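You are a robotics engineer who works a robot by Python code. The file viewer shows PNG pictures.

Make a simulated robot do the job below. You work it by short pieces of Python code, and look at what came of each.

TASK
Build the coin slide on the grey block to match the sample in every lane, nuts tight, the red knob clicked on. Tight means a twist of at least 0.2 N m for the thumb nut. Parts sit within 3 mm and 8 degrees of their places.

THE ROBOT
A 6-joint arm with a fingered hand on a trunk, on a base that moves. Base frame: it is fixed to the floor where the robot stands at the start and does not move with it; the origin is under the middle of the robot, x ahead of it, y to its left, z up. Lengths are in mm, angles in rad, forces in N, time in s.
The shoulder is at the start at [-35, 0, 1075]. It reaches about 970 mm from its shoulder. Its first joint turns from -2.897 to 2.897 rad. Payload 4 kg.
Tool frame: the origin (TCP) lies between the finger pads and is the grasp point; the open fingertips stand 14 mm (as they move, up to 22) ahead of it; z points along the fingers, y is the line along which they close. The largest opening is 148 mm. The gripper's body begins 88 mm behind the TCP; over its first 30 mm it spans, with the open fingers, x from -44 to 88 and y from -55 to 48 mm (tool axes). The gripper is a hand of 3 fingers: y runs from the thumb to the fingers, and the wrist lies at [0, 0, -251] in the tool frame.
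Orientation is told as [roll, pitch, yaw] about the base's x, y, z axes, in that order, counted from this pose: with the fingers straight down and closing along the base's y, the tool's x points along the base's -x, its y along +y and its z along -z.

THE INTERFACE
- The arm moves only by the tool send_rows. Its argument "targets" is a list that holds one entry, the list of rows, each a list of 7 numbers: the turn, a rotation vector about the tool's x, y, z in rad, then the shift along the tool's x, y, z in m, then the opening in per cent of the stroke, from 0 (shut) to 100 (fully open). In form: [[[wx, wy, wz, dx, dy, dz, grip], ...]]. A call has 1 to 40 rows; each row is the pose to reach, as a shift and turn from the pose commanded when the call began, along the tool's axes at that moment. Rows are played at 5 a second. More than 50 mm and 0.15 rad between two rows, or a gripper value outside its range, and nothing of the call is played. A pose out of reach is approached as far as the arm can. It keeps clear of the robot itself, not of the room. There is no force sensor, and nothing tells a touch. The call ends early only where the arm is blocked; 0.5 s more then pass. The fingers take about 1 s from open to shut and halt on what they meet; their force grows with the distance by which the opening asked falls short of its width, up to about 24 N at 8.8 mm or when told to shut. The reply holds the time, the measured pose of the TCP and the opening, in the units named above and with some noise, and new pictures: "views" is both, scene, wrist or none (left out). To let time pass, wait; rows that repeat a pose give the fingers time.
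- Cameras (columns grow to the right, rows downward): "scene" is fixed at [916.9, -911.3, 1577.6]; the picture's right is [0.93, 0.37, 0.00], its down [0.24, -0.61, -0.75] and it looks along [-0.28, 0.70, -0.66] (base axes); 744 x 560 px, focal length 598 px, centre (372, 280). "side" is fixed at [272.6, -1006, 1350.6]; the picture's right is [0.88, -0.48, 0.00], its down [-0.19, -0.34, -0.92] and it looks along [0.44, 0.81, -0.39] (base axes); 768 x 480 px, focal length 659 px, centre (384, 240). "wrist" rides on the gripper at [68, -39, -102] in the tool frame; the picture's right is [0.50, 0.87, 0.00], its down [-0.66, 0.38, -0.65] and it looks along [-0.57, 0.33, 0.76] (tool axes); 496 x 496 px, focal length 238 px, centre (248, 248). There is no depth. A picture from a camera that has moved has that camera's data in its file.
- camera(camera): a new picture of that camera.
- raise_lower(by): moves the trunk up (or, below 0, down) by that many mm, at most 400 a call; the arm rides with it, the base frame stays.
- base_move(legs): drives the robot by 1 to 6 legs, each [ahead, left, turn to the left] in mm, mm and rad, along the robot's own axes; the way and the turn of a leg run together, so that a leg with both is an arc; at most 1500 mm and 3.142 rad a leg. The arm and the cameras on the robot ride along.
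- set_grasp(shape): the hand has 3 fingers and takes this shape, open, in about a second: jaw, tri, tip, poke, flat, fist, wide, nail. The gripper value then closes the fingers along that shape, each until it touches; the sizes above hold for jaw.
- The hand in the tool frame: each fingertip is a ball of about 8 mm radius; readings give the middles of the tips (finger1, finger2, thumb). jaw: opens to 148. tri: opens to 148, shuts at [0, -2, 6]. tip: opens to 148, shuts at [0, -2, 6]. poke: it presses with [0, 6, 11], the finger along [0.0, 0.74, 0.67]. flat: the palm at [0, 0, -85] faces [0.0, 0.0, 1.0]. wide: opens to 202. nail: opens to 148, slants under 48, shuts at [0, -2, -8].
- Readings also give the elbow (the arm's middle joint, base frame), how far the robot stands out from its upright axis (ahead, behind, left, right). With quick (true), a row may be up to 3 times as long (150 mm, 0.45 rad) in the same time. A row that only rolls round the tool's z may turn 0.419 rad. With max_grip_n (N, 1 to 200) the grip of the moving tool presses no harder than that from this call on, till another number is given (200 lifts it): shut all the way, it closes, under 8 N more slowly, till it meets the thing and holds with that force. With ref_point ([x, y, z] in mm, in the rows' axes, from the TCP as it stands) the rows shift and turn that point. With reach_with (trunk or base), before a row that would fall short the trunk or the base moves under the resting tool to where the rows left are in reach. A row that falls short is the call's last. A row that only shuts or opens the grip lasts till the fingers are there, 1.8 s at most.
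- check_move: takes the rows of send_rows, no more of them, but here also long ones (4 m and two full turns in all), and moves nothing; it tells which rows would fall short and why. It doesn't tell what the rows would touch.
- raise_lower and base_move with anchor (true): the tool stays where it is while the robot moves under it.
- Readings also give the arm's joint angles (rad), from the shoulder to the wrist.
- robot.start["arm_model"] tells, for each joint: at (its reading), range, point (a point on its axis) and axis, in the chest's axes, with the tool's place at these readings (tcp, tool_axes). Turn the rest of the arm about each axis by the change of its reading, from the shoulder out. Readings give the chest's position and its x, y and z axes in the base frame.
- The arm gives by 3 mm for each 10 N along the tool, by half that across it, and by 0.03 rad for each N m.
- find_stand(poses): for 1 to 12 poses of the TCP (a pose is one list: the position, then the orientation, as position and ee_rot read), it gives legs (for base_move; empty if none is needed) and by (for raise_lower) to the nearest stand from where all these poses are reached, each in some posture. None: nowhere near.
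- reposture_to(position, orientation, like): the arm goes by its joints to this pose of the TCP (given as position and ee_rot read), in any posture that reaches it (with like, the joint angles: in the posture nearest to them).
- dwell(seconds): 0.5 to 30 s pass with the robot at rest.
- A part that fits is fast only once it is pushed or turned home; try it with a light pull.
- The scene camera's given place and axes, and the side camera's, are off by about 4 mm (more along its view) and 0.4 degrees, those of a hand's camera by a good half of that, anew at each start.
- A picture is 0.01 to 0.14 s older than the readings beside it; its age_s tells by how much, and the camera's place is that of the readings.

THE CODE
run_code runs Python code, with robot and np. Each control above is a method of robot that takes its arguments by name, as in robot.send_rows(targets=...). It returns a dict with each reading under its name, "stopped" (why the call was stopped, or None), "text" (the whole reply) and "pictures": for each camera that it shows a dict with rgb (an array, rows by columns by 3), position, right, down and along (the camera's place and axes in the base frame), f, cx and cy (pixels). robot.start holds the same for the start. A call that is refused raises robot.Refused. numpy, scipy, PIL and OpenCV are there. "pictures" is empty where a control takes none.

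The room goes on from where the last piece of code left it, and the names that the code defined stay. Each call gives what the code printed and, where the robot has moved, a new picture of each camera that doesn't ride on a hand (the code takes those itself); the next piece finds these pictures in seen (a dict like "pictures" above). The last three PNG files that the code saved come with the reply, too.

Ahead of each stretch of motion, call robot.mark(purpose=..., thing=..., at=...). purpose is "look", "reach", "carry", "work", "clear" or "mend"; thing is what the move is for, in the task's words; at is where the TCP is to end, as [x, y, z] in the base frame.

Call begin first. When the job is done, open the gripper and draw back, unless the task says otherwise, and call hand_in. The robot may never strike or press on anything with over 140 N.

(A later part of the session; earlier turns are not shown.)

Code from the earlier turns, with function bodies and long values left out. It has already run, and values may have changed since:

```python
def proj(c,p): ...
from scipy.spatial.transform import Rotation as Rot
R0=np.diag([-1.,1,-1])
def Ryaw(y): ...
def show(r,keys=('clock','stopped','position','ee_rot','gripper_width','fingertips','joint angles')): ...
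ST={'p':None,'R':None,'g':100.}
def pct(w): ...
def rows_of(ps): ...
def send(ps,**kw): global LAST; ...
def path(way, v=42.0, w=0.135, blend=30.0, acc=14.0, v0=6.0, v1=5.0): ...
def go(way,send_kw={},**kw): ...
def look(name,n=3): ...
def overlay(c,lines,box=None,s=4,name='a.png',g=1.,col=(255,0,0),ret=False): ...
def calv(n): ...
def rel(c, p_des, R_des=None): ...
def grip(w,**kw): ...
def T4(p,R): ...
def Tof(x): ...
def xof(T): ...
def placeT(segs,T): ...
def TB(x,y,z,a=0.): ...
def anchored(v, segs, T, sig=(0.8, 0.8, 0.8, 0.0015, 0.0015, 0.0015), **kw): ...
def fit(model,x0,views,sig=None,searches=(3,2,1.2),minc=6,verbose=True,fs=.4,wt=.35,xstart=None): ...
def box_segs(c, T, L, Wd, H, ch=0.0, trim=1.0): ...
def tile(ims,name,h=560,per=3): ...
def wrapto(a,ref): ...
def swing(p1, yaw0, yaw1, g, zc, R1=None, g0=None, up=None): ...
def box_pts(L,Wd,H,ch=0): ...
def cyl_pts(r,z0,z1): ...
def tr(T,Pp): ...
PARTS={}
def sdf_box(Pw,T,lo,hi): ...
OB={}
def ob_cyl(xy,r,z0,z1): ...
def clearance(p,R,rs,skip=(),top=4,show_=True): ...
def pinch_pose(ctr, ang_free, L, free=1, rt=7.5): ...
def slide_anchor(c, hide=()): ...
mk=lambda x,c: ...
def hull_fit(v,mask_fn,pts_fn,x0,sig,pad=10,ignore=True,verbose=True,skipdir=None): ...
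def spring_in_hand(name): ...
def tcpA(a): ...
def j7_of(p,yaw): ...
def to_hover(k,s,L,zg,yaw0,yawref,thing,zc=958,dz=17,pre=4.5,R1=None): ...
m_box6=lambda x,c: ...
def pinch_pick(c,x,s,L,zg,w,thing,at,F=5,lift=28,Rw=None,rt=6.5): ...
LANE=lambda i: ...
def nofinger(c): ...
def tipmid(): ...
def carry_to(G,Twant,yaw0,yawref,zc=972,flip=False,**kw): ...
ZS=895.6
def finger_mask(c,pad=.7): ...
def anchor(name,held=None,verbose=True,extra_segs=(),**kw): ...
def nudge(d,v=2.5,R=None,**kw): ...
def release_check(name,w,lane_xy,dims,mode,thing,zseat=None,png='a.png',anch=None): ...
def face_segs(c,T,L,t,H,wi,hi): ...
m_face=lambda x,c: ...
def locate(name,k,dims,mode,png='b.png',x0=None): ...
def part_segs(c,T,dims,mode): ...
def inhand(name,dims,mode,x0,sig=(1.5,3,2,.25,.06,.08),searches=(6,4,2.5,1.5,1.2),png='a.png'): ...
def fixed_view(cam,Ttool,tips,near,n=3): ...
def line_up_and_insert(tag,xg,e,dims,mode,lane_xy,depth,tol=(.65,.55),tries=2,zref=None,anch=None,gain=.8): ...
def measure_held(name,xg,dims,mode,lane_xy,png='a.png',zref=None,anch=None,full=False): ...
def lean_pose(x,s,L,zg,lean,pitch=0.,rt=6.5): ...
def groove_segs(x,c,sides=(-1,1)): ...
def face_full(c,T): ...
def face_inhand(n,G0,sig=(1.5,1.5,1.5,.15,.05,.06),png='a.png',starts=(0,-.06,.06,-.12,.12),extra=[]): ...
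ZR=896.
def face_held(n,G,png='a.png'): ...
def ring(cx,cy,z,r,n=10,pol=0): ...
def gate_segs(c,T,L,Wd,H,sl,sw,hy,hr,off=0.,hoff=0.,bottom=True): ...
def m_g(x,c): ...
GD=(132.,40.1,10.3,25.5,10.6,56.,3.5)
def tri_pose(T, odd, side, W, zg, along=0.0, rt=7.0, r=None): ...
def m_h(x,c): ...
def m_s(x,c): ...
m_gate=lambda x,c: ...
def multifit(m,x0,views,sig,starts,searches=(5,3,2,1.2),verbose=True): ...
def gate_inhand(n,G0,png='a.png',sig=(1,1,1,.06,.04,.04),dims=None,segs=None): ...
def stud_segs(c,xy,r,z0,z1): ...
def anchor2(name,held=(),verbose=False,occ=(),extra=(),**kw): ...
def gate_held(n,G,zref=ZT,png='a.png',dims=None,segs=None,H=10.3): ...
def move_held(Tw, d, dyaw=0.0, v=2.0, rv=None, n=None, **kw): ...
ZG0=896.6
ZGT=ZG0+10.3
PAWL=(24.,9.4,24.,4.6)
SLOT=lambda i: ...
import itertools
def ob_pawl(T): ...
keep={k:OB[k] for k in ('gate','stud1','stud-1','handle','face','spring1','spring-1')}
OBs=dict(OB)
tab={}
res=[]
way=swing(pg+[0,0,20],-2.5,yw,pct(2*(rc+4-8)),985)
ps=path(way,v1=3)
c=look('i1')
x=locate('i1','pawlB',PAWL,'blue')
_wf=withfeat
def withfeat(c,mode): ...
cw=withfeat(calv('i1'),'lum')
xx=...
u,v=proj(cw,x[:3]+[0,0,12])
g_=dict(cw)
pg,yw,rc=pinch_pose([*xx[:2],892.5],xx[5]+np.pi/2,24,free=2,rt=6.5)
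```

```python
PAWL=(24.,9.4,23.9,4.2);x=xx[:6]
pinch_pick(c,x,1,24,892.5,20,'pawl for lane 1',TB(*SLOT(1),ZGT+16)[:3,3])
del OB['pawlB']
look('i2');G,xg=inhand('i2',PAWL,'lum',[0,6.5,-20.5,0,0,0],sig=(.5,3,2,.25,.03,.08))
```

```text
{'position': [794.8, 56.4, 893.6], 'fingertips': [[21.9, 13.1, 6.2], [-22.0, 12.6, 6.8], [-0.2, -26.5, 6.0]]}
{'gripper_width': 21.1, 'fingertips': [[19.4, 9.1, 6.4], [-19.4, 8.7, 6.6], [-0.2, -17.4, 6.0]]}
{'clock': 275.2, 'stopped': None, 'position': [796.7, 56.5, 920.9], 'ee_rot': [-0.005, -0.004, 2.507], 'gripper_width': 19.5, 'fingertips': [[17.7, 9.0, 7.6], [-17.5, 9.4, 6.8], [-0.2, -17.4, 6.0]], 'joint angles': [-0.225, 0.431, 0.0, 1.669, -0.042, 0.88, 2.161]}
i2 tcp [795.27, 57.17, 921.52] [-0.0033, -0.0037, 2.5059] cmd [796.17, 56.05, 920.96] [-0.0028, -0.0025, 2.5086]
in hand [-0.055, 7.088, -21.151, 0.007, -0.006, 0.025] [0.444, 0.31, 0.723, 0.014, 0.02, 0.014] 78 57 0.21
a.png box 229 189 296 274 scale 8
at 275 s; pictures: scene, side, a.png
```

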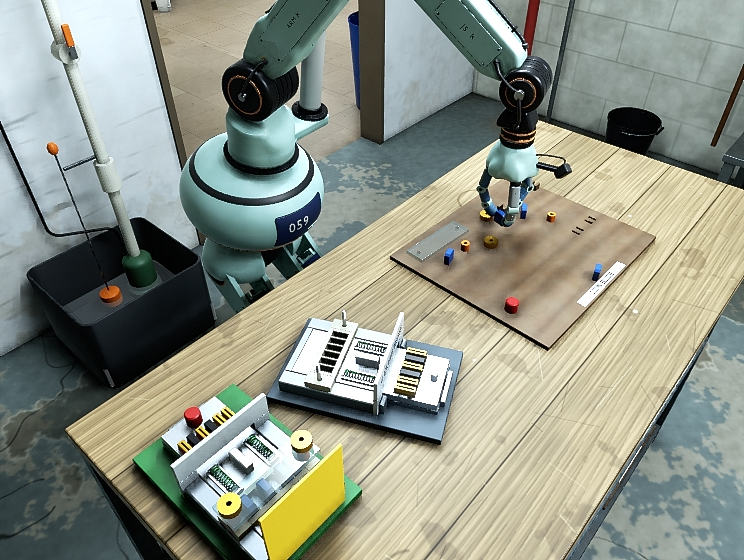

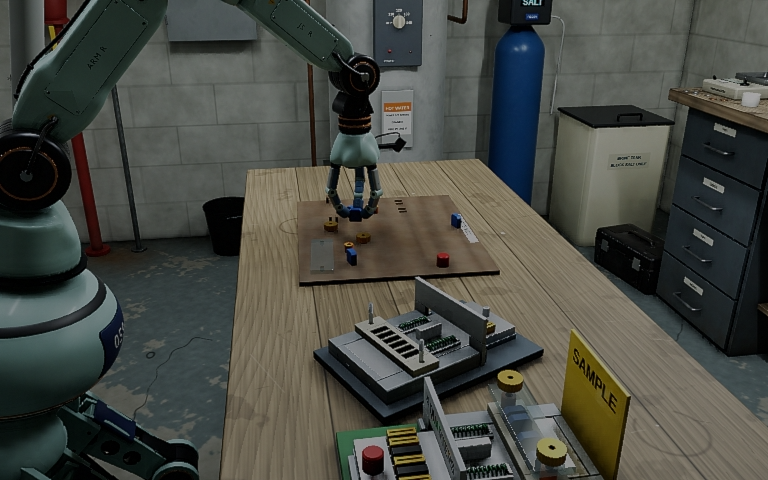

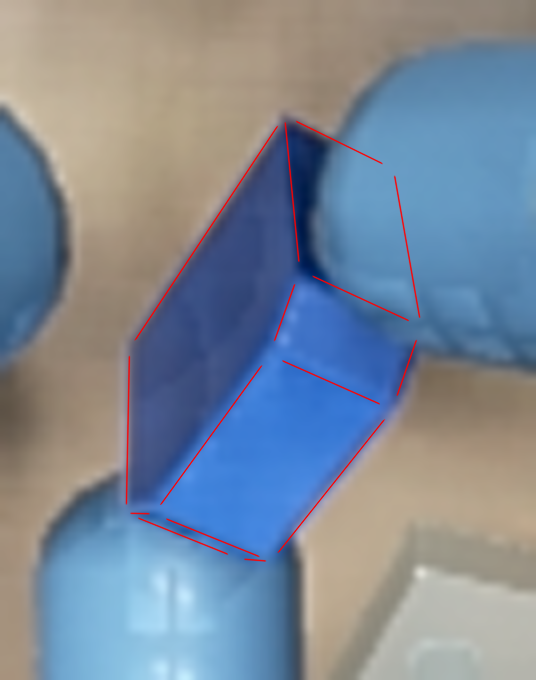

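```python
PW=[]
def anchor_gate(name,held=None,verbose=False,**kw):
    c=calv(name);Tg=TB(0,0,ZG0,np.pi/2)
    c['occl']=[tr(T,box_pts(25.5,11,25)) for T in PW]+([held] if held is not None else [])+[tr(TB(0,k*56,ZR),cyl_pts(4,0,43)) for k in (-1,1)]+[tr(TB(88.6,.5,874.2,np.pi/2),box_pts(145,8,72))]
    segs=[g for g in placeT(gate_segs(c,Tg,*GD),np.linalg.inv(Tg)) if g[2] is not None and min(g[0][2],g[1][2])>9 and np.linalg.norm(np.array(g[0])-g[1])>4]
    a=anchored(c,segs,Tg,sig=(1,1,.8,.002,.002,.006),searches=(4,2.5,1.5,1.2),verbose=verbose,**kw);a['segs']=placeT(segs,Tg);a['occl']=[];return a
ST['g']=pct(16)
yaw=carry_to(G,TB(*SLOT(1),ZGT+2.5),-3.77,-3.05,zc=980,flip=True)
look('i3');G,xg=inhand('i3',PAWL,'lum',xg,sig=(.4,1.5,1.2,.1,.02,.05),png=None,searches=(3,2,1.2))
Tw,xg,e,a=measure_held('i3',xg,PAWL,'lum',SLOT(1),zref=ZGT,anch=anchor_gate,full=True)
```

```text
to [ 637.  -402.4  930.6] [-0.008, 0.006, -3.079]
{'clock': 279.9, 'stopped': None, 'position': [635.4, -402.0, 929.5], 'ee_rot': [-0.005, 0.002, -3.08], 'gripper_width': 19.5, 'fingertips': [[17.1, 6.5, 5.6], [-17.6, 6.7, 6.3], [0.1, -12.5, 2.6]], 'joint angles': [0.667, 0.672, 0.0, 1.241, 0.122, 1.101, 0.503]}
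i3 tcp [636.52, -401.75, 931.54] [-0.0056, 0.0036, -3.0791] cmd [636.95, -402.41, 930.6] [-0.0076, 0.0059, -3.0788]
in hand [0.129, 4.286, -20.549, -0.008, -0.009, 0.036] [0.359, 0.279, 0.575, 0.012, 0.015, 0.016] 71 54 0.24
in hand [0.173, 4.23, -20.503, -0.01, -0.011, 0.037] 74 55 0.2
offset from the pocket [-1.771, 4.812, 3.403, -0.015, -0.007, -3.138] anchor 372 0.13
at 280 s; pictures: scene, side, a.png
```

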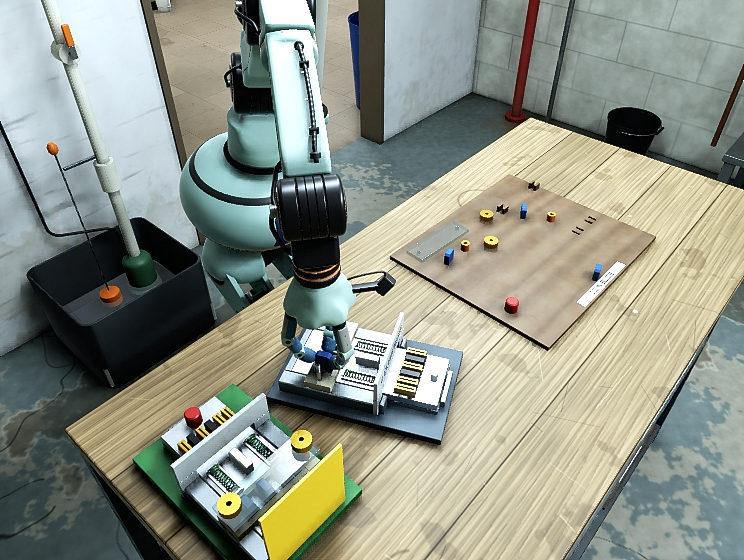

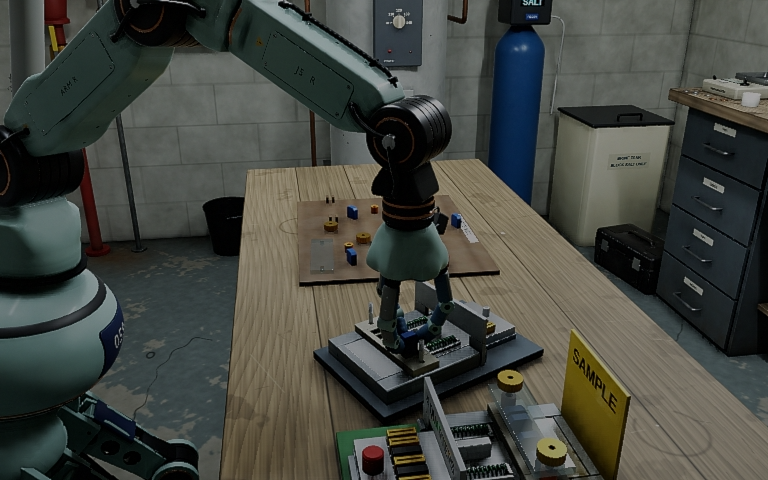

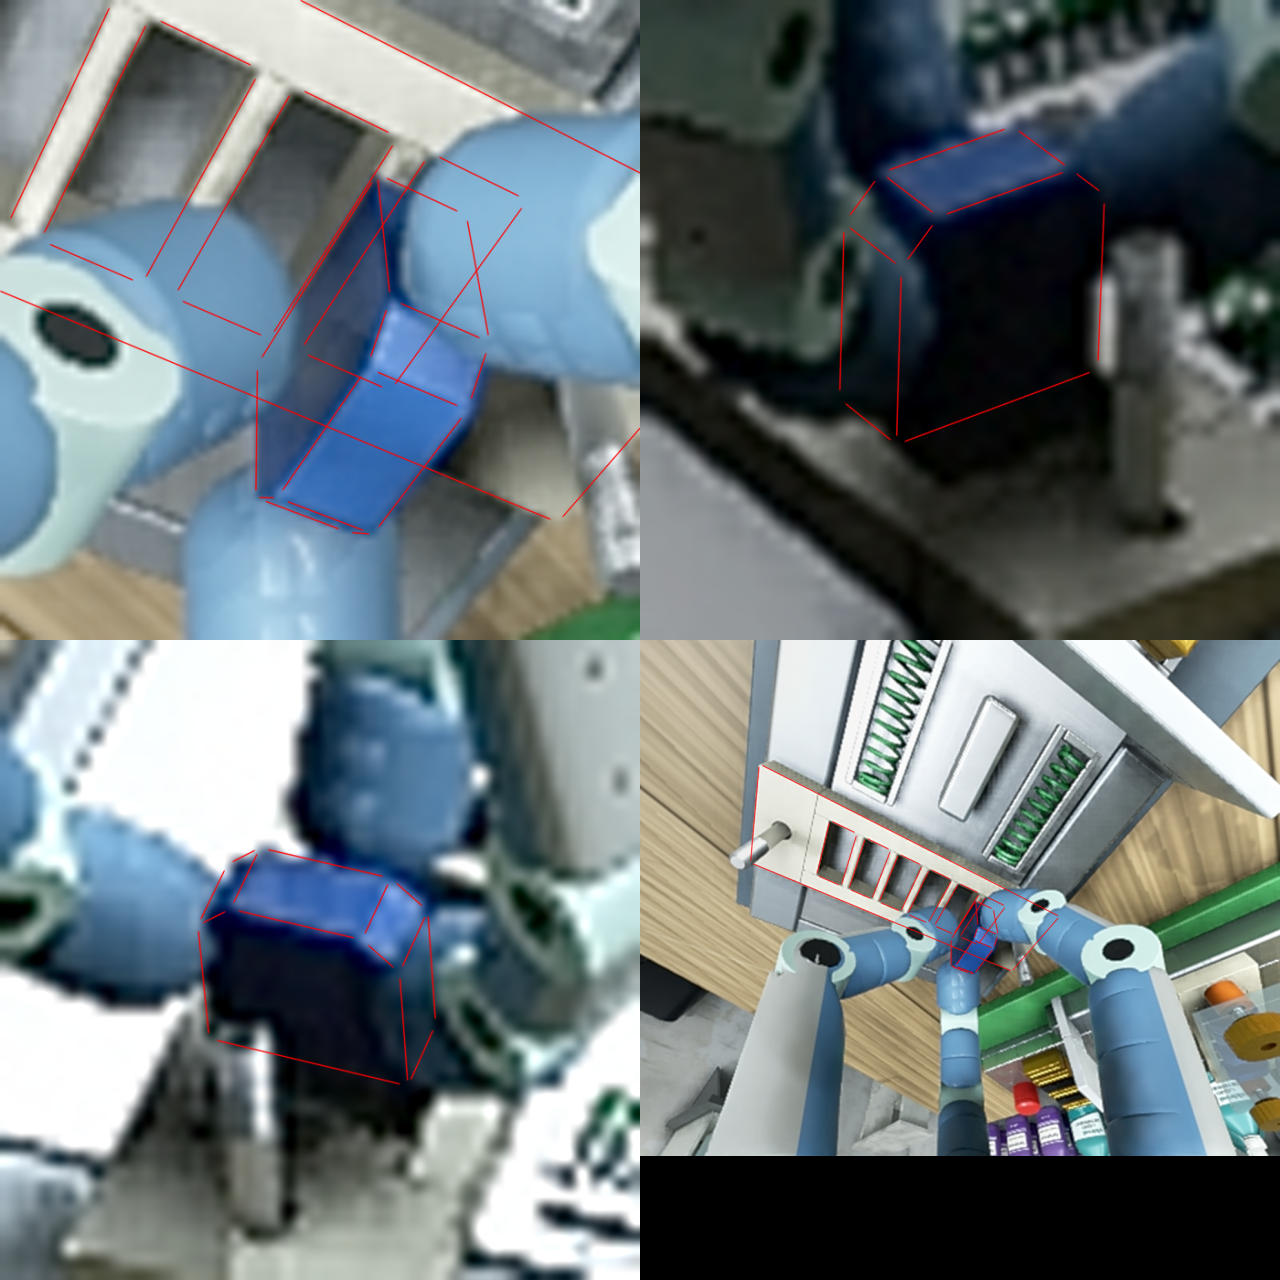

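```python
xg,e,ok=line_up_and_insert('i4',xg,e,PAWL,'lum',SLOT(1),4.,tol=(.6,.5),gain=.95,tries=3,zref=ZGT,anch=anchor_gate);print(ok)
```

```text
i4_0 tcp [637.07, -405.27, 928.24] [-0.0057, 0.002, -3.0833] cmd [639.03, -406.82, 928.3] [-0.0076, 0.0059, -3.0788]
in hand [0.1, 4.331, -20.53, -0.007, -0.011, 0.032] 65 50 0.15
offset from the pocket [0.065, 0.035, 0.307, -0.013, -0.008, 3.141] anchor 370 0.12
{'position': [637.1, -407.0, 923.9], 'fingertips': [[17.1, 6.5, 5.6], [-17.6, 6.7, 6.3], [0.1, -12.5, 2.6]]}
i4_in tcp [638.07, -406.44, 923.08] [-0.0062, 0.0041, -3.0812] cmd [639.0, -406.84, 923.99] [-0.0076, 0.0059, -3.0788]
in hand [0.108, 4.217, -20.526, -0.014, -0.011, 0.036] 69 55 0.21
offset from the pocket [-0.058, -0.234, -4.228, -0.02, -0.007, -3.139] anchor 376 0.15
True
at 282 s; pictures: scene, side, a.png
```

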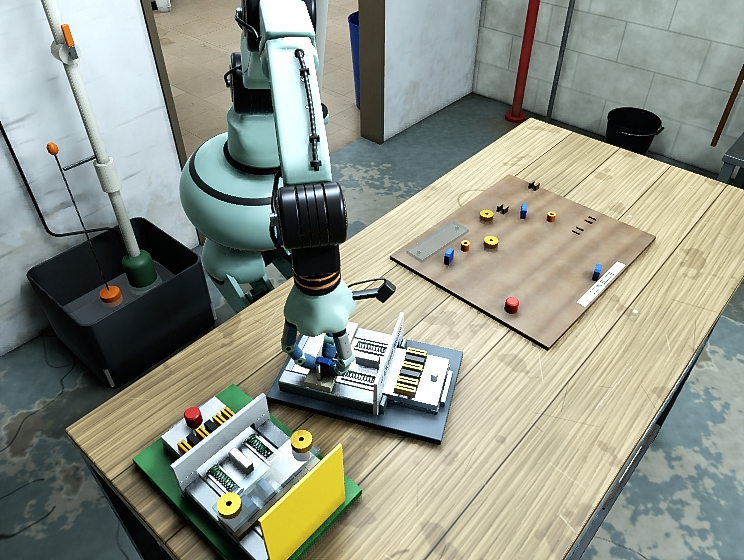

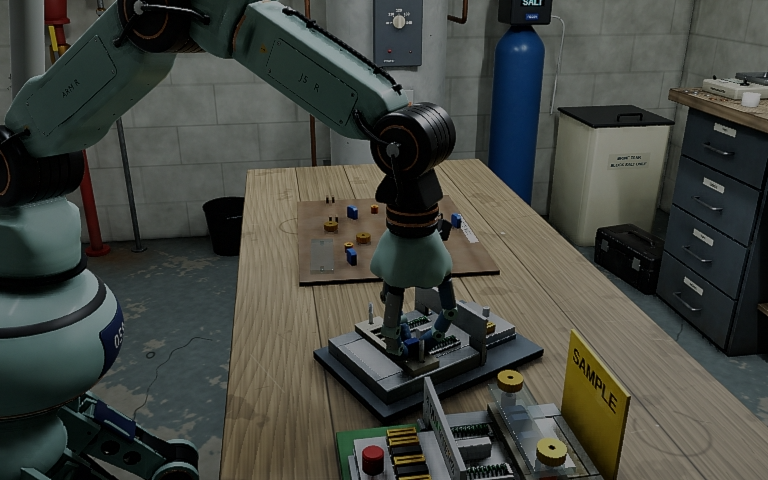

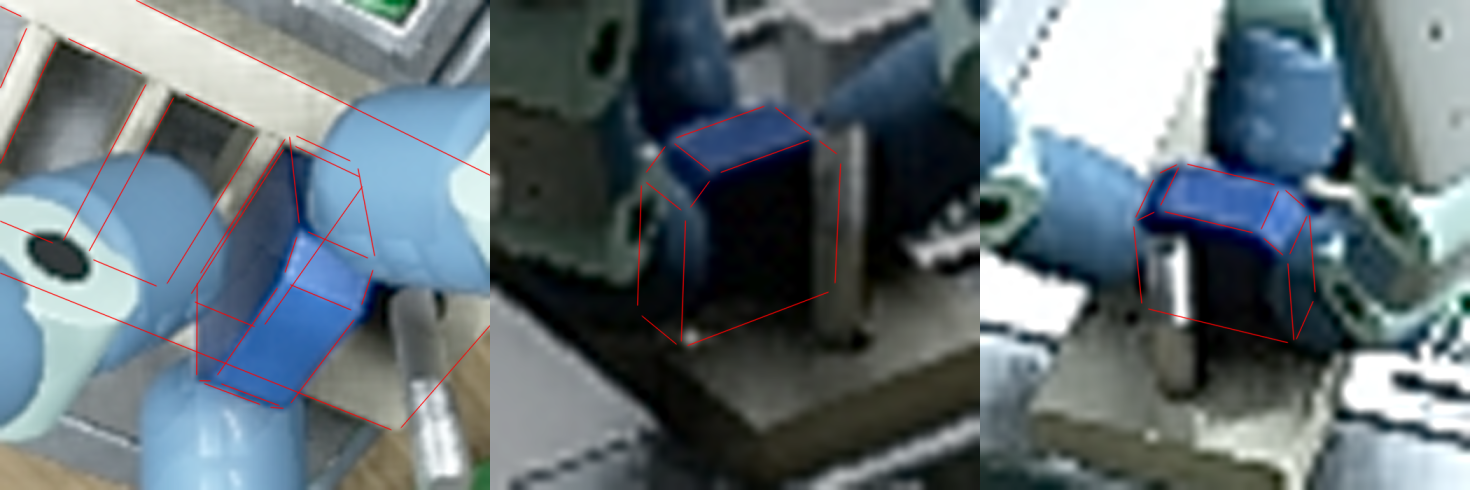

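```python
r=release_check('i5',30,SLOT(1),PAWL,'lum','pawl in lane 1',zseat=ZS,anch=anchor_gate)
PW.append(TB(*SLOT(1),ZS));OB['P1']=ob_pawl(PW[-1])
xd=multifit(lambda x,c:box_segs(c,Tof(x),*PAWL),PARTS['pawlD'][:6],[withfeat(calv(n),'lum') for n in ('h1','h2','h3')],[3,3,.3,0,0,.15],[np.r_[dx,dy,0,0,0,da] for dx in (-1,1) for dy in (-1.5,1.5) for da in (-.1,.1)],searches=(3,2,1.2))
xc=multifit(lambda x,c:box_segs(c,Tof(x),*PAWL),PARTS['pawlC'][:6],[withfeat(calv(n),'lum') for n in ('i1','i2','g1')],[3,3,.3,0,0,.15],[np.r_[dx,dy,0,0,0,da] for dx in (-1,1) for dy in (-1.5,1.5) for da in (-.1,.1)],searches=(3,2,1.2))
```

```text
{'position': [637.1, -407.0, 924.0], 'gripper_width': 30.6, 'fingertips': [[20.0, 12.4, 6.6], [-20.1, 11.4, 6.3], [0.9, -23.2, 6.4]]}
i5 tcp [637.96, -406.43, 923.18] [-0.0063, 0.0041, -3.0813] cmd [639.0, -406.84, 923.99] [-0.0076, 0.0059, -3.0788]
seat offset [0.02, -0.14, 1.43, 0.0, 0.0, 0.0]
fit [982.408, -12.366, 870.137, 0.0, 0.0, 1.512] sd [0.281, 0.464, 0.287, 0.0, 0.0, 0.02] 170 90 0.48
fit [823.723, 132.809, 870.061, 0.0, 0.0, 1.765] sd [0.132, 0.226, 0.282, 0.0, 0.0, 0.009] 205 142 0.29
at 283 s; pictures: scene, side, a.png
```

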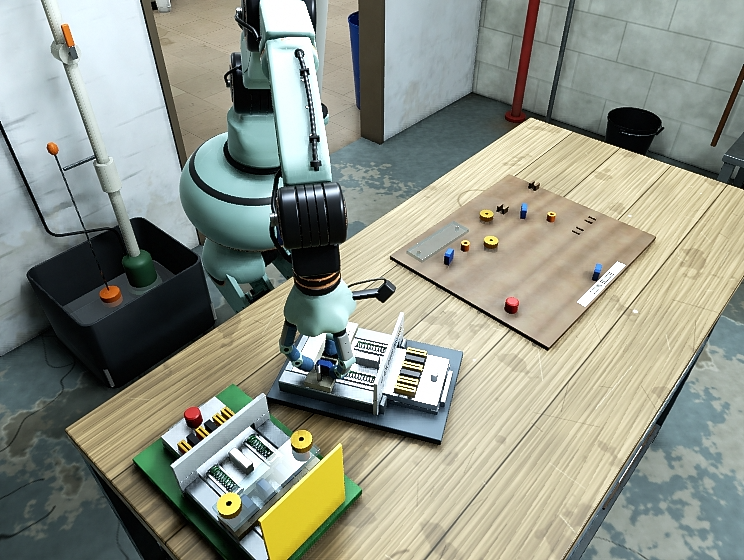

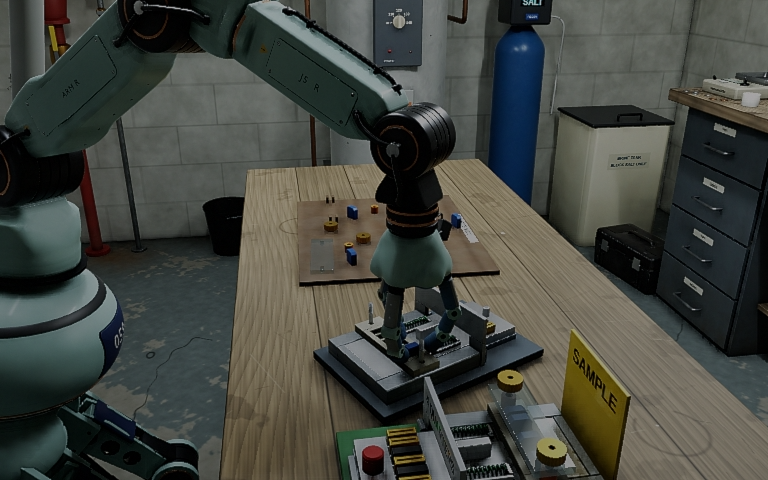

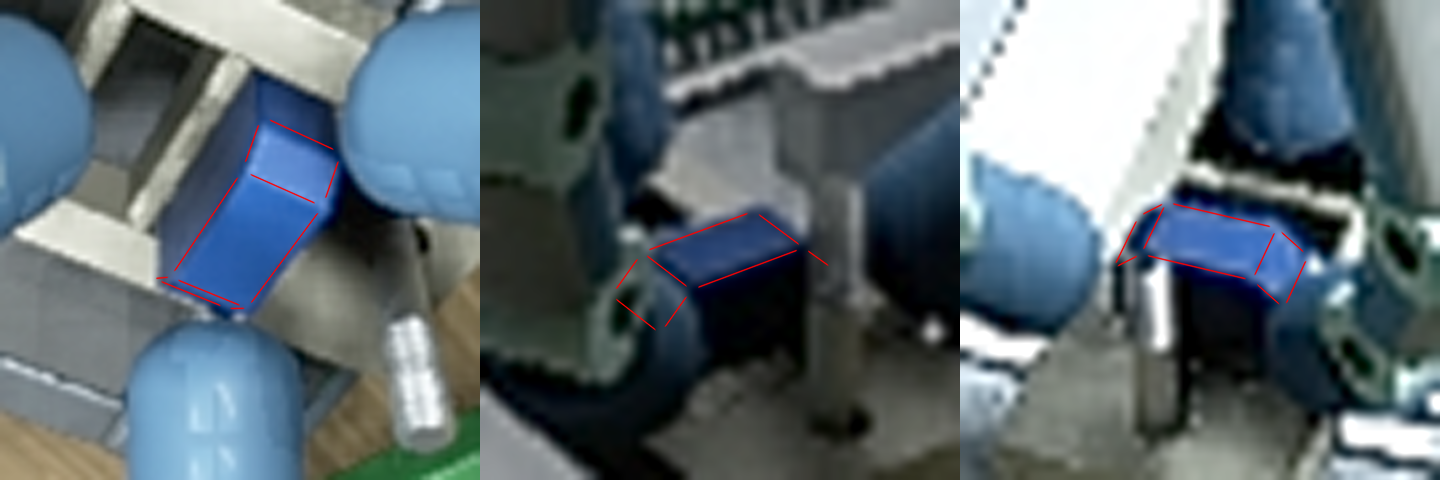

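```python
PARTS['pawlD'][:6]=xd;PARTS['pawlC'][:6]=xc
def lean_hover(k,s,L,zg,lean,yaw0,yawref,thing,zc=985,dz=21,pre=4.,dry=False):
    x=PARTS[k];pg,Rg,rc,yw=lean_pose(x,s,L,zg,lean,0,rt=7.);yw=wrapto(yw,yawref)
    way=swing(pg+[0,0,dz],yaw0,yw,pct(2*(rc+pre-8)),zc,Rg);ps=path(way,v1=3)
    print(len(ps),sorted(clearance(p,R,g*1.48/2+8,skip=('slide','gate','P1','P2','P4','P6'),show_=False)[0] for p,R,g in ps)[:3]);clearance(pg,Rg,rc+pre,skip=(k,))
    t=robot.check_move(targets=[rows_of(ps[:40]+[(pg,Rg,ps[-1][2])])])['text'];print(t)
    if dry or 'every row' not in t: return None
    robot.mark(purpose='reach',thing=thing,at=pg.round(1).tolist());r=go(way,v1=3);show(r);return yw
def lean_pick(c,x,s,L,zg,lean,w1,w2,thing,at):
    pg,Rg,rc,yw=lean_pose(x,s,L,zg,lean,0,rt=6.5);pd,Rd=rel(c,pg,Rg)
    r=go([(pd+[0,0,9],Rd,ST['g']),(pd,Rd,ST['g'])],v=7,blend=4,v1=3,send_kw=dict(views='none'));show(r,('position','fingertips'))
    r=grip(w1,max_grip_n=5,views='none');show(r,('gripper_width','fingertips'))
    robot.mark(purpose='carry',thing=thing,at=np.round(at,1).tolist())
    p0=ST['p'].copy();r=send([(p0,Rd,pct(w1)),(p0+[0,0,2],Rd,pct(w1))]+[(p0+[0,0,z],Rd,pct(w2)) for z in (6,12,19,25,28,29)]);show(r)
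    G0=np.linalg.inv(T4(pg,Rg))@Tof(x);Gl=np.linalg.inv(T4([0,0,0],R0))@G0
    if Gl[0,0]<0: Gl=Gl@T4([0,0,0],Rot.from_euler('z',np.pi).as_matrix())
    return xof(Gl)+[0,-6,2,0,0,0]
yaw=lean_hover('pawlD',1,24,892.5,-.1,-3.08,-1.7,'pawl for lane 2')
if yaw is not None: c=look('j1');x=locate('j1','pawlD',PAWL,'lum')
```

```text
21 [(7.8, 'pawlD', 'f1'), (10.4, 'pawlD', 'f1'), (11.5, 'stud-1', 'f2')]
[(4.8, 'board', 'th'), (111.1, 'nutA', 'th'), (111.1, 'spB', 'cam'), (123.4, 'pawlC', 'cam')]
every row is in reach
fingertips at the last pose, as now bent (base frame): [[984.0, 7.0, 886.0], [982.0, -33.0, 886.0], [948.0, -10.0, 883.0]]
{'clock': 287.8, 'stopped': None, 'position': [970.2, -9.2, 910.7], 'ee_rot': [0.099, 0.003, -1.631], 'gripper_width': 35.2, 'fingertips': [[21.8, 13.1, 6.4], [-21.9, 12.7, 5.4], [0.1, -25.3, 6.2]], 'joint angles': [-0.141, 0.897, 0.0, 0.798, -0.012, 1.182, -0.089]}
j1 tcp [970.91, -10.48, 911.26] [0.0989, 0.0031, -1.6299] cmd [971.01, -11.69, 912.38] [0.1, 0.0, -1.6299]
pawlD [985.352, -10.042, 870.172, 0.0, 0.0, 1.507] n 70 65 0.12
b.png box 234 173 300 252 scale 7
at 288 s; pictures: scene, side, b.png
```

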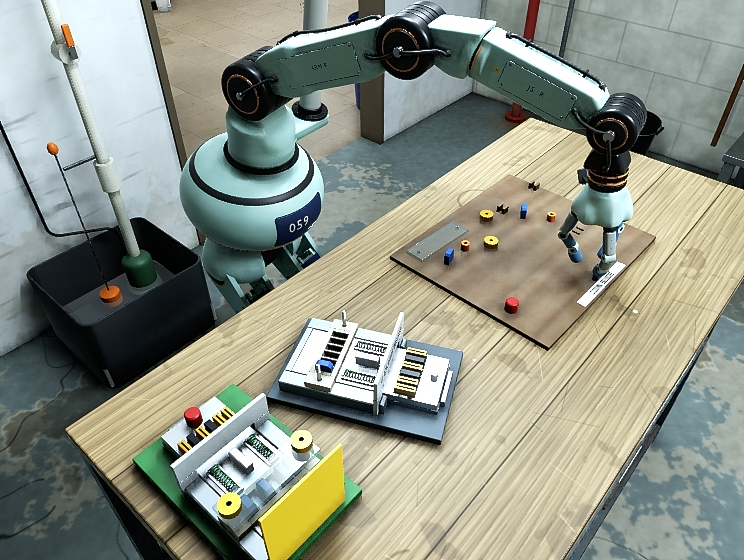

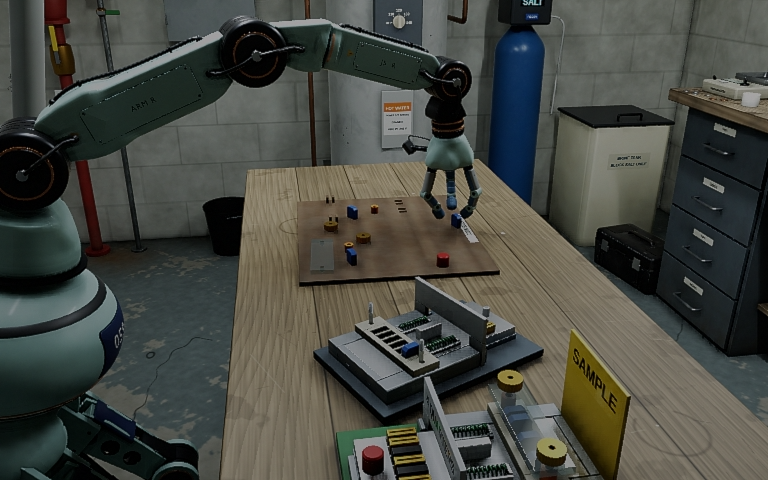

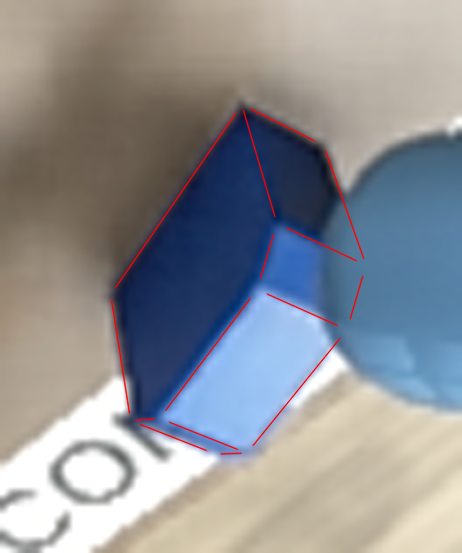

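```python
xg0=lean_pick(c,x,1,24,892.8,-.07,20,16,'pawl for lane 2',TB(*SLOT(2),ZGT+16)[:3,3]);print(xg0.round(2))
del OB['pawlD']
look('j2');G,xg=inhand('j2',PAWL,'lum',xg0,sig=(.5,3,2,.25,.03,.08))
```

```text
{'position': [974.5, -9.9, 893.3], 'fingertips': [[21.8, 13.1, 6.4], [-21.9, 12.7, 5.4], [0.1, -25.3, 6.2]]}
{'gripper_width': 27.9, 'fingertips': [[17.7, 7.3, 5.1], [-17.8, 7.0, 5.1], [-0.2, -17.0, 4.3]]}
{'clock': 296.2, 'stopped': None, 'position': [972.8, -9.8, 921.5], 'ee_rot': [0.073, 0.001, -1.631], 'gripper_width': 26.1, 'fingertips': [[17.7, 7.3, 5.1], [-17.8, 7.0, 5.1], [-0.2, -17.0, 4.3]], 'joint angles': [-0.147, 0.939, 0.0, 0.681, -0.016, 1.283, -0.084]}
[  0.    3.5 -20.6  -0.1   0.    0. ]
j2 tcp [973.66, -10.77, 921.77] [0.0727, 0.0022, -1.6312] cmd [974.47, -10.55, 922.16] [0.0711, -0.0031, -1.6344]
in hand [0.06, 3.885, -20.062, -0.092, -0.015, 0.026] [0.449, 0.293, 0.697, 0.012, 0.016, 0.014] 81 68 0.17
a.png box 225 188 294 274 scale 8
at 299 s; pictures: scene, side, a.png
```

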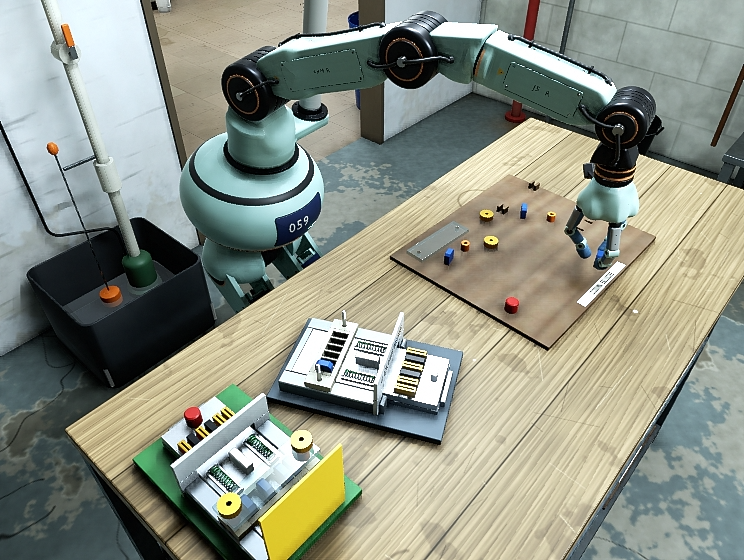

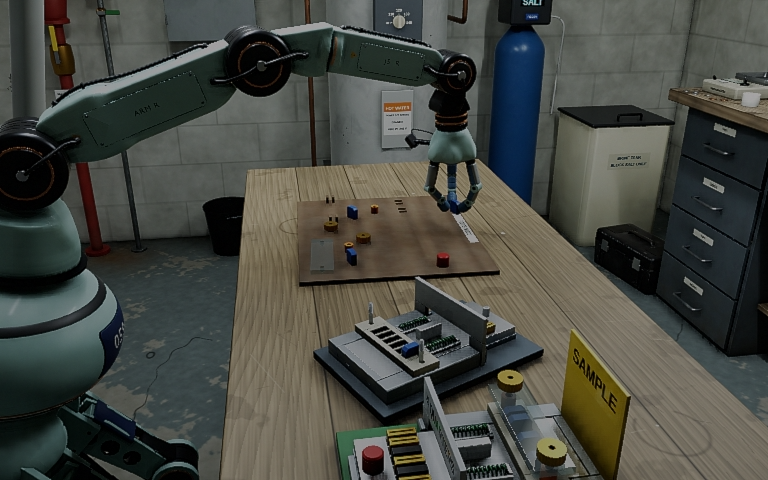

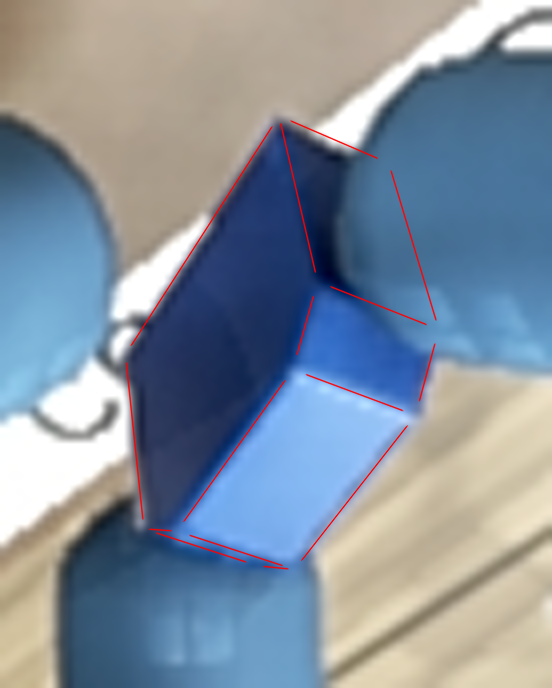

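```python
T=TB(*SLOT(2),ZGT-4,np.pi)@np.linalg.inv(G);clearance(T[:3,3],T[:3,:3],[19.2,19.2,17],top=4)
yaw=carry_to(G,TB(*SLOT(2),ZGT+2.5),-1.63,-3.05,zc=980,flip=True)
look('j3');G,xg=inhand('j3',PAWL,'lum',xg,sig=(.4,1.5,1.2,.1,.02,.05),png=None,searches=(3,2,1.2))
Tw,xg,e,a=measure_held('j3',xg,PAWL,'lum',SLOT(2),zref=ZGT,anch=anchor_gate)
```

```text
[(-1.8, 'P1', 'f1'), (0.1, 'gate', 'th'), (8.1, 'spring-1', 'f1'), (11.3, 'rim-1', 'f1')]
to [ 635.7 -389.7  929. ] [0.092, 0.017, -3.078]
{'clock': 305.2, 'stopped': None, 'position': [634.9, -390.1, 929.3], 'ee_rot': [0.092, 0.016, -3.083], 'gripper_width': 26.1, 'fingertips': [[17.7, 7.3, 5.1], [-17.8, 7.0, 5.1], [-0.2, -17.0, 4.3]], 'joint angles': [0.637, 0.586, 0.0, 1.408, 0.079, 0.927, 0.548]}
j3 tcp [634.54, -389.78, 928.59] [0.0916, 0.0162, -3.0817] cmd [635.71, -389.69, 929.02] [0.092, 0.017, -3.0784]
in hand [-0.016, 4.019, -19.793, -0.089, -0.022, 0.029] [0.352, 0.307, 0.569, 0.015, 0.015, 0.015] 77 56 0.29
in hand [-0.037, 4.026, -19.745, -0.088, -0.024, 0.03] 76 57 0.26
offset from the pocket [-1.144, 0.963, 2.39, 0.004, -0.01, 3.136] anchor 310 0.11
at 312 s; pictures: scene, side, a.png
```

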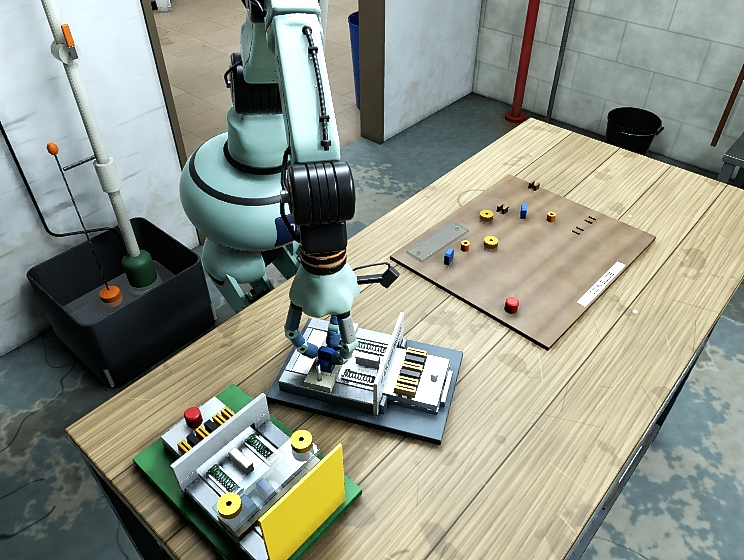

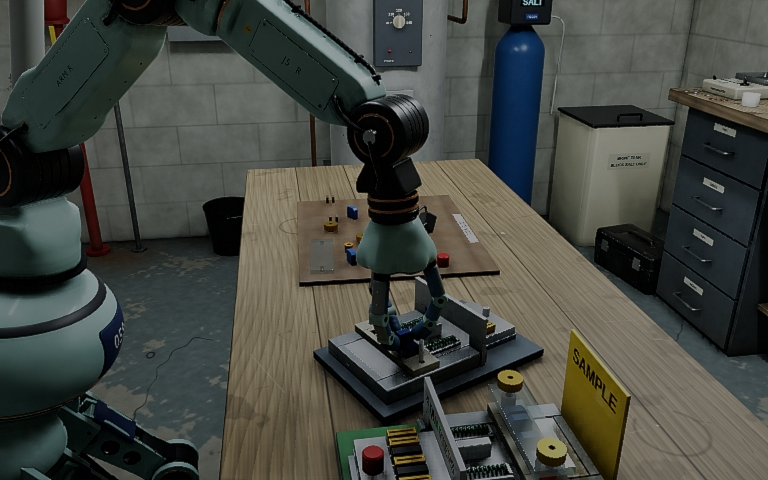

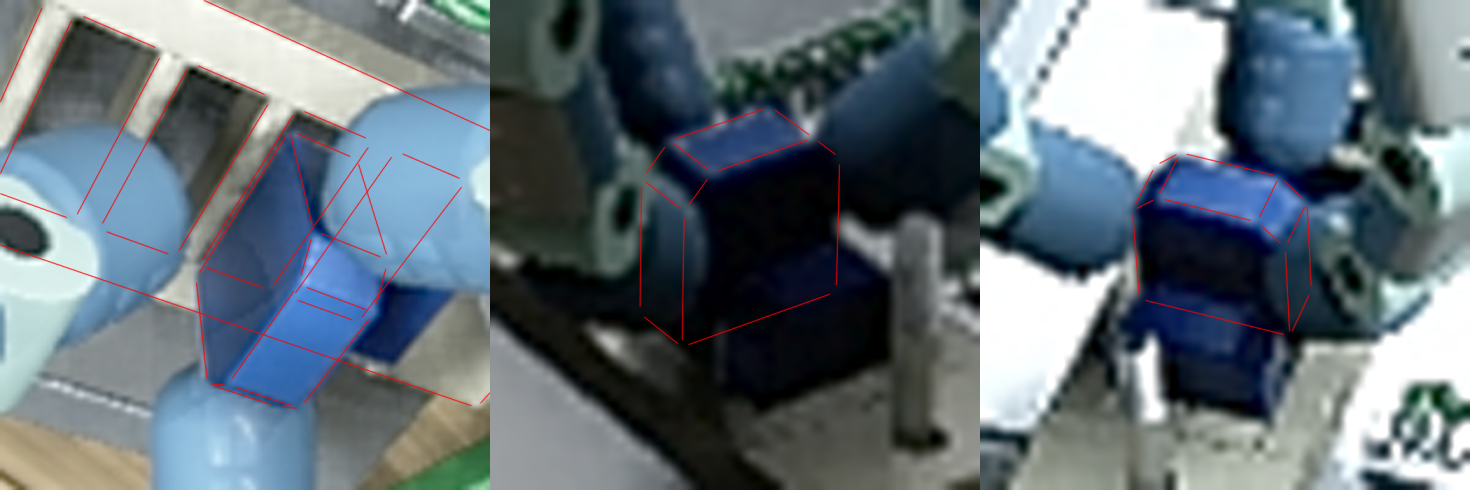

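```python
xg,e,ok=line_up_and_insert('j4',xg,e,PAWL,'lum',SLOT(2),3.3,tol=(.6,.5),gain=.9,tries=3,zref=ZGT,anch=anchor_gate);print(ok)
```

```text
j4_0 tcp [637.43, -390.07, 927.21] [0.0916, 0.0165, -3.0818] cmd [636.81, -390.46, 927.73] [0.092, 0.017, -3.0784]
in hand [-0.026, 4.07, -19.732, -0.085, -0.024, 0.028] 68 50 0.31
offset from the pocket [0.112, 0.228, 1.241, 0.006, -0.011, 3.135] anchor 296 0.1
{'position': [636.3, -391.1, 923.6], 'fingertips': [[17.7, 7.3, 5.1], [-17.8, 7.0, 5.1], [-0.2, -17.0, 4.3]]}
j4_in tcp [636.65, -391.51, 923.47] [0.0929, 0.0165, -3.0815] cmd [636.76, -390.58, 923.19] [0.092, 0.017, -3.0784]
in hand [-0.017, 4.585, -19.702, -0.06, -0.024, 0.026] 78 55 0.33
offset from the pocket [-0.011, -0.351, -2.658, 0.032, -0.01, 3.133] anchor 287 0.12
True
at 330 s; pictures: scene, side, a.png
```

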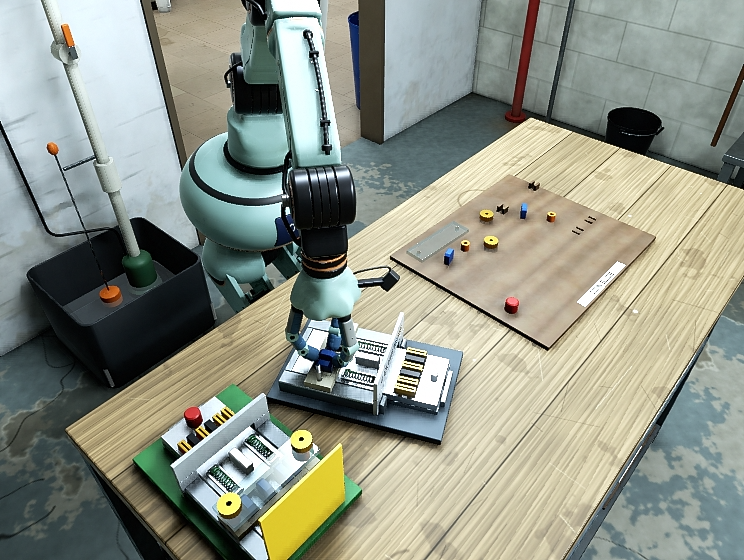

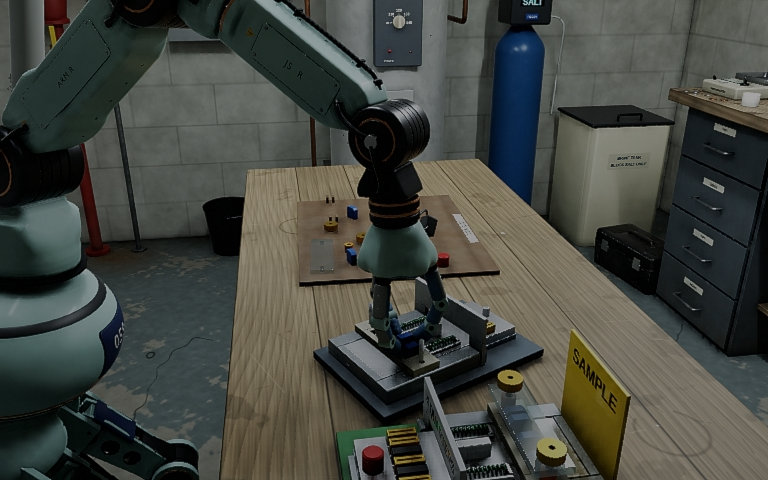

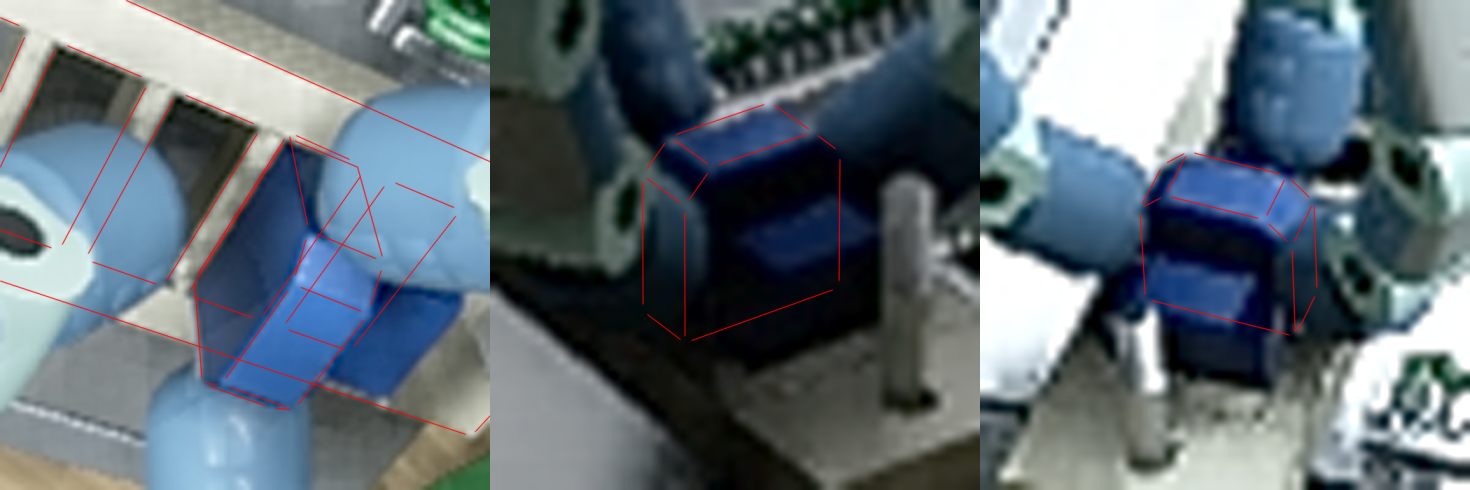

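```python
r=release_check('j5',30,SLOT(2),PAWL,'lum','pawl in lane 2',zseat=ZS,anch=anchor_gate)
PW.append(TB(*SLOT(2),ZS));OB['P2']=ob_pawl(PW[-1])
```

```text
{'position': [636.3, -391.1, 923.8], 'gripper_width': 29.4, 'fingertips': [[19.5, 11.1, 6.0], [-20.2, 10.8, 6.0], [0.2, -21.8, 5.8]]}
j5 tcp [636.65, -391.41, 923.47] [0.0928, 0.0165, -3.0815] cmd [636.76, -390.58, 923.19] [0.092, 0.017, -3.0784]
seat offset [-0.01, 0.03, 1.38, -0.0, 0.0, 0.0]
at 331 s; pictures: scene, side, a.png
```

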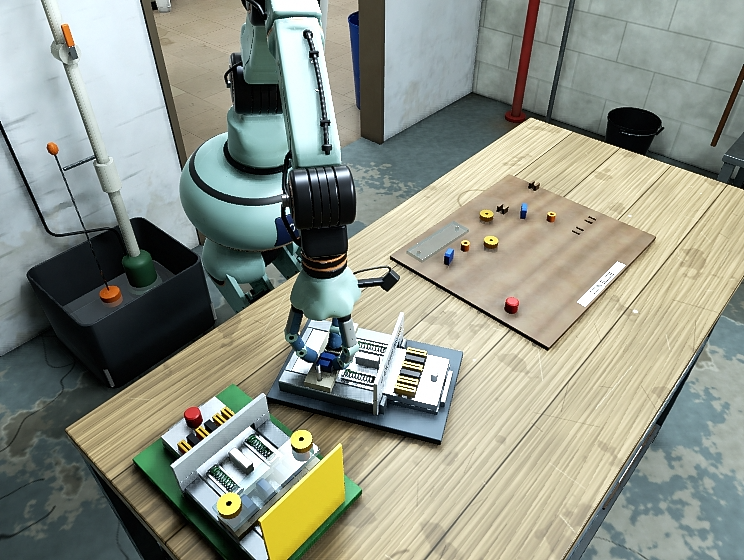

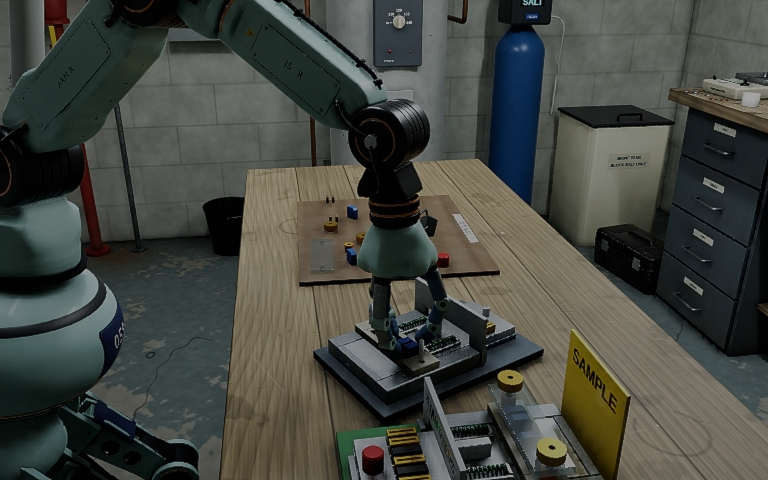

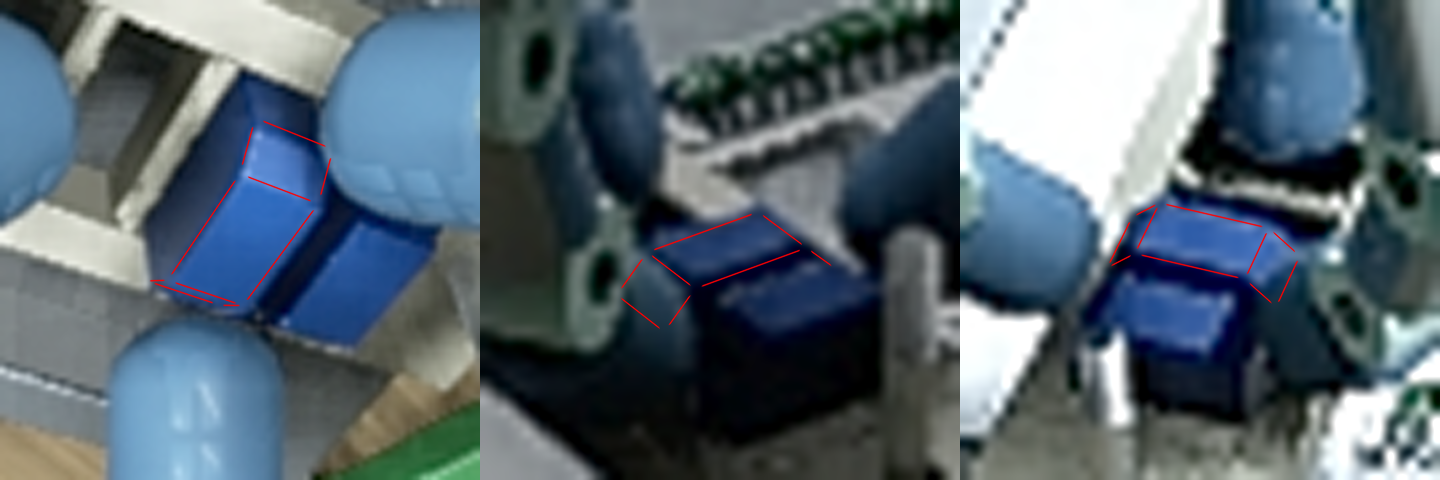

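```python
yaw=lean_hover('pawlA',1,24,892.8,0,-3.08,-1.6,'pawl for lane 6',zc=985)
if yaw is not None:
    c=look('k1');x=locate('k1','pawlA',PAWL,'lum')
    pg,Rg,rc,yw=lean_pose(x,1,24,892.8,0,0);clearance(pg,Rg,rc+4.5,skip=('pawlA',))
    overlay(calv('k1'),[],box=(0,0,496,420),s=2.4,g=.9)
```

```text
19 [(9.3, 'pawlA', 'f1'), (11.8, 'pawlA', 'f1'), (12.1, 'spring-1', 'f1')]
[(4.8, 'cover', 'th'), (6.4, 'spA', 'f1'), (8.8, 'board', 'f1'), (42.9, 'nutA', 'f1')]
every row is in reach
fingertips at the last pose, as now bent (base frame): [[727.0, -42.0, 887.0], [725.0, -82.0, 887.0], [691.0, -61.0, 887.0]]
{'clock': 335.4, 'stopped': None, 'position': [713.1, -61.9, 913.2], 'ee_rot': [-0.002, -0.002, -1.606], 'gripper_width': 33.4, 'fingertips': [[21.7, 13.1, 5.9], [-22.5, 12.4, 5.5], [-0.2, -24.5, 5.8]], 'joint angles': [0.049, 0.318, 0.0, 1.894, 0.012, 0.763, -0.314]}
k1 tcp [712.74, -60.92, 912.42] [-0.0013, 0.0005, -1.6043] cmd [714.48, -61.86, 913.8] [0.0, 0.0, -1.6045]
pawlA [725.867, -64.209, 869.891, 0.0, 0.0, 1.497] n 75 68 0.21
b.png box 235 180 299 257 scale 7
[(4.8, 'cover', 'th'), (7.2, 'spA', 'f1'), (8.8, 'board', 'f1'), (42.8, 'nutA', 'f1')]
a.png box 0 0 496 420 scale 2.4
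at 335 s; pictures: scene, side, b.png, a.png
```

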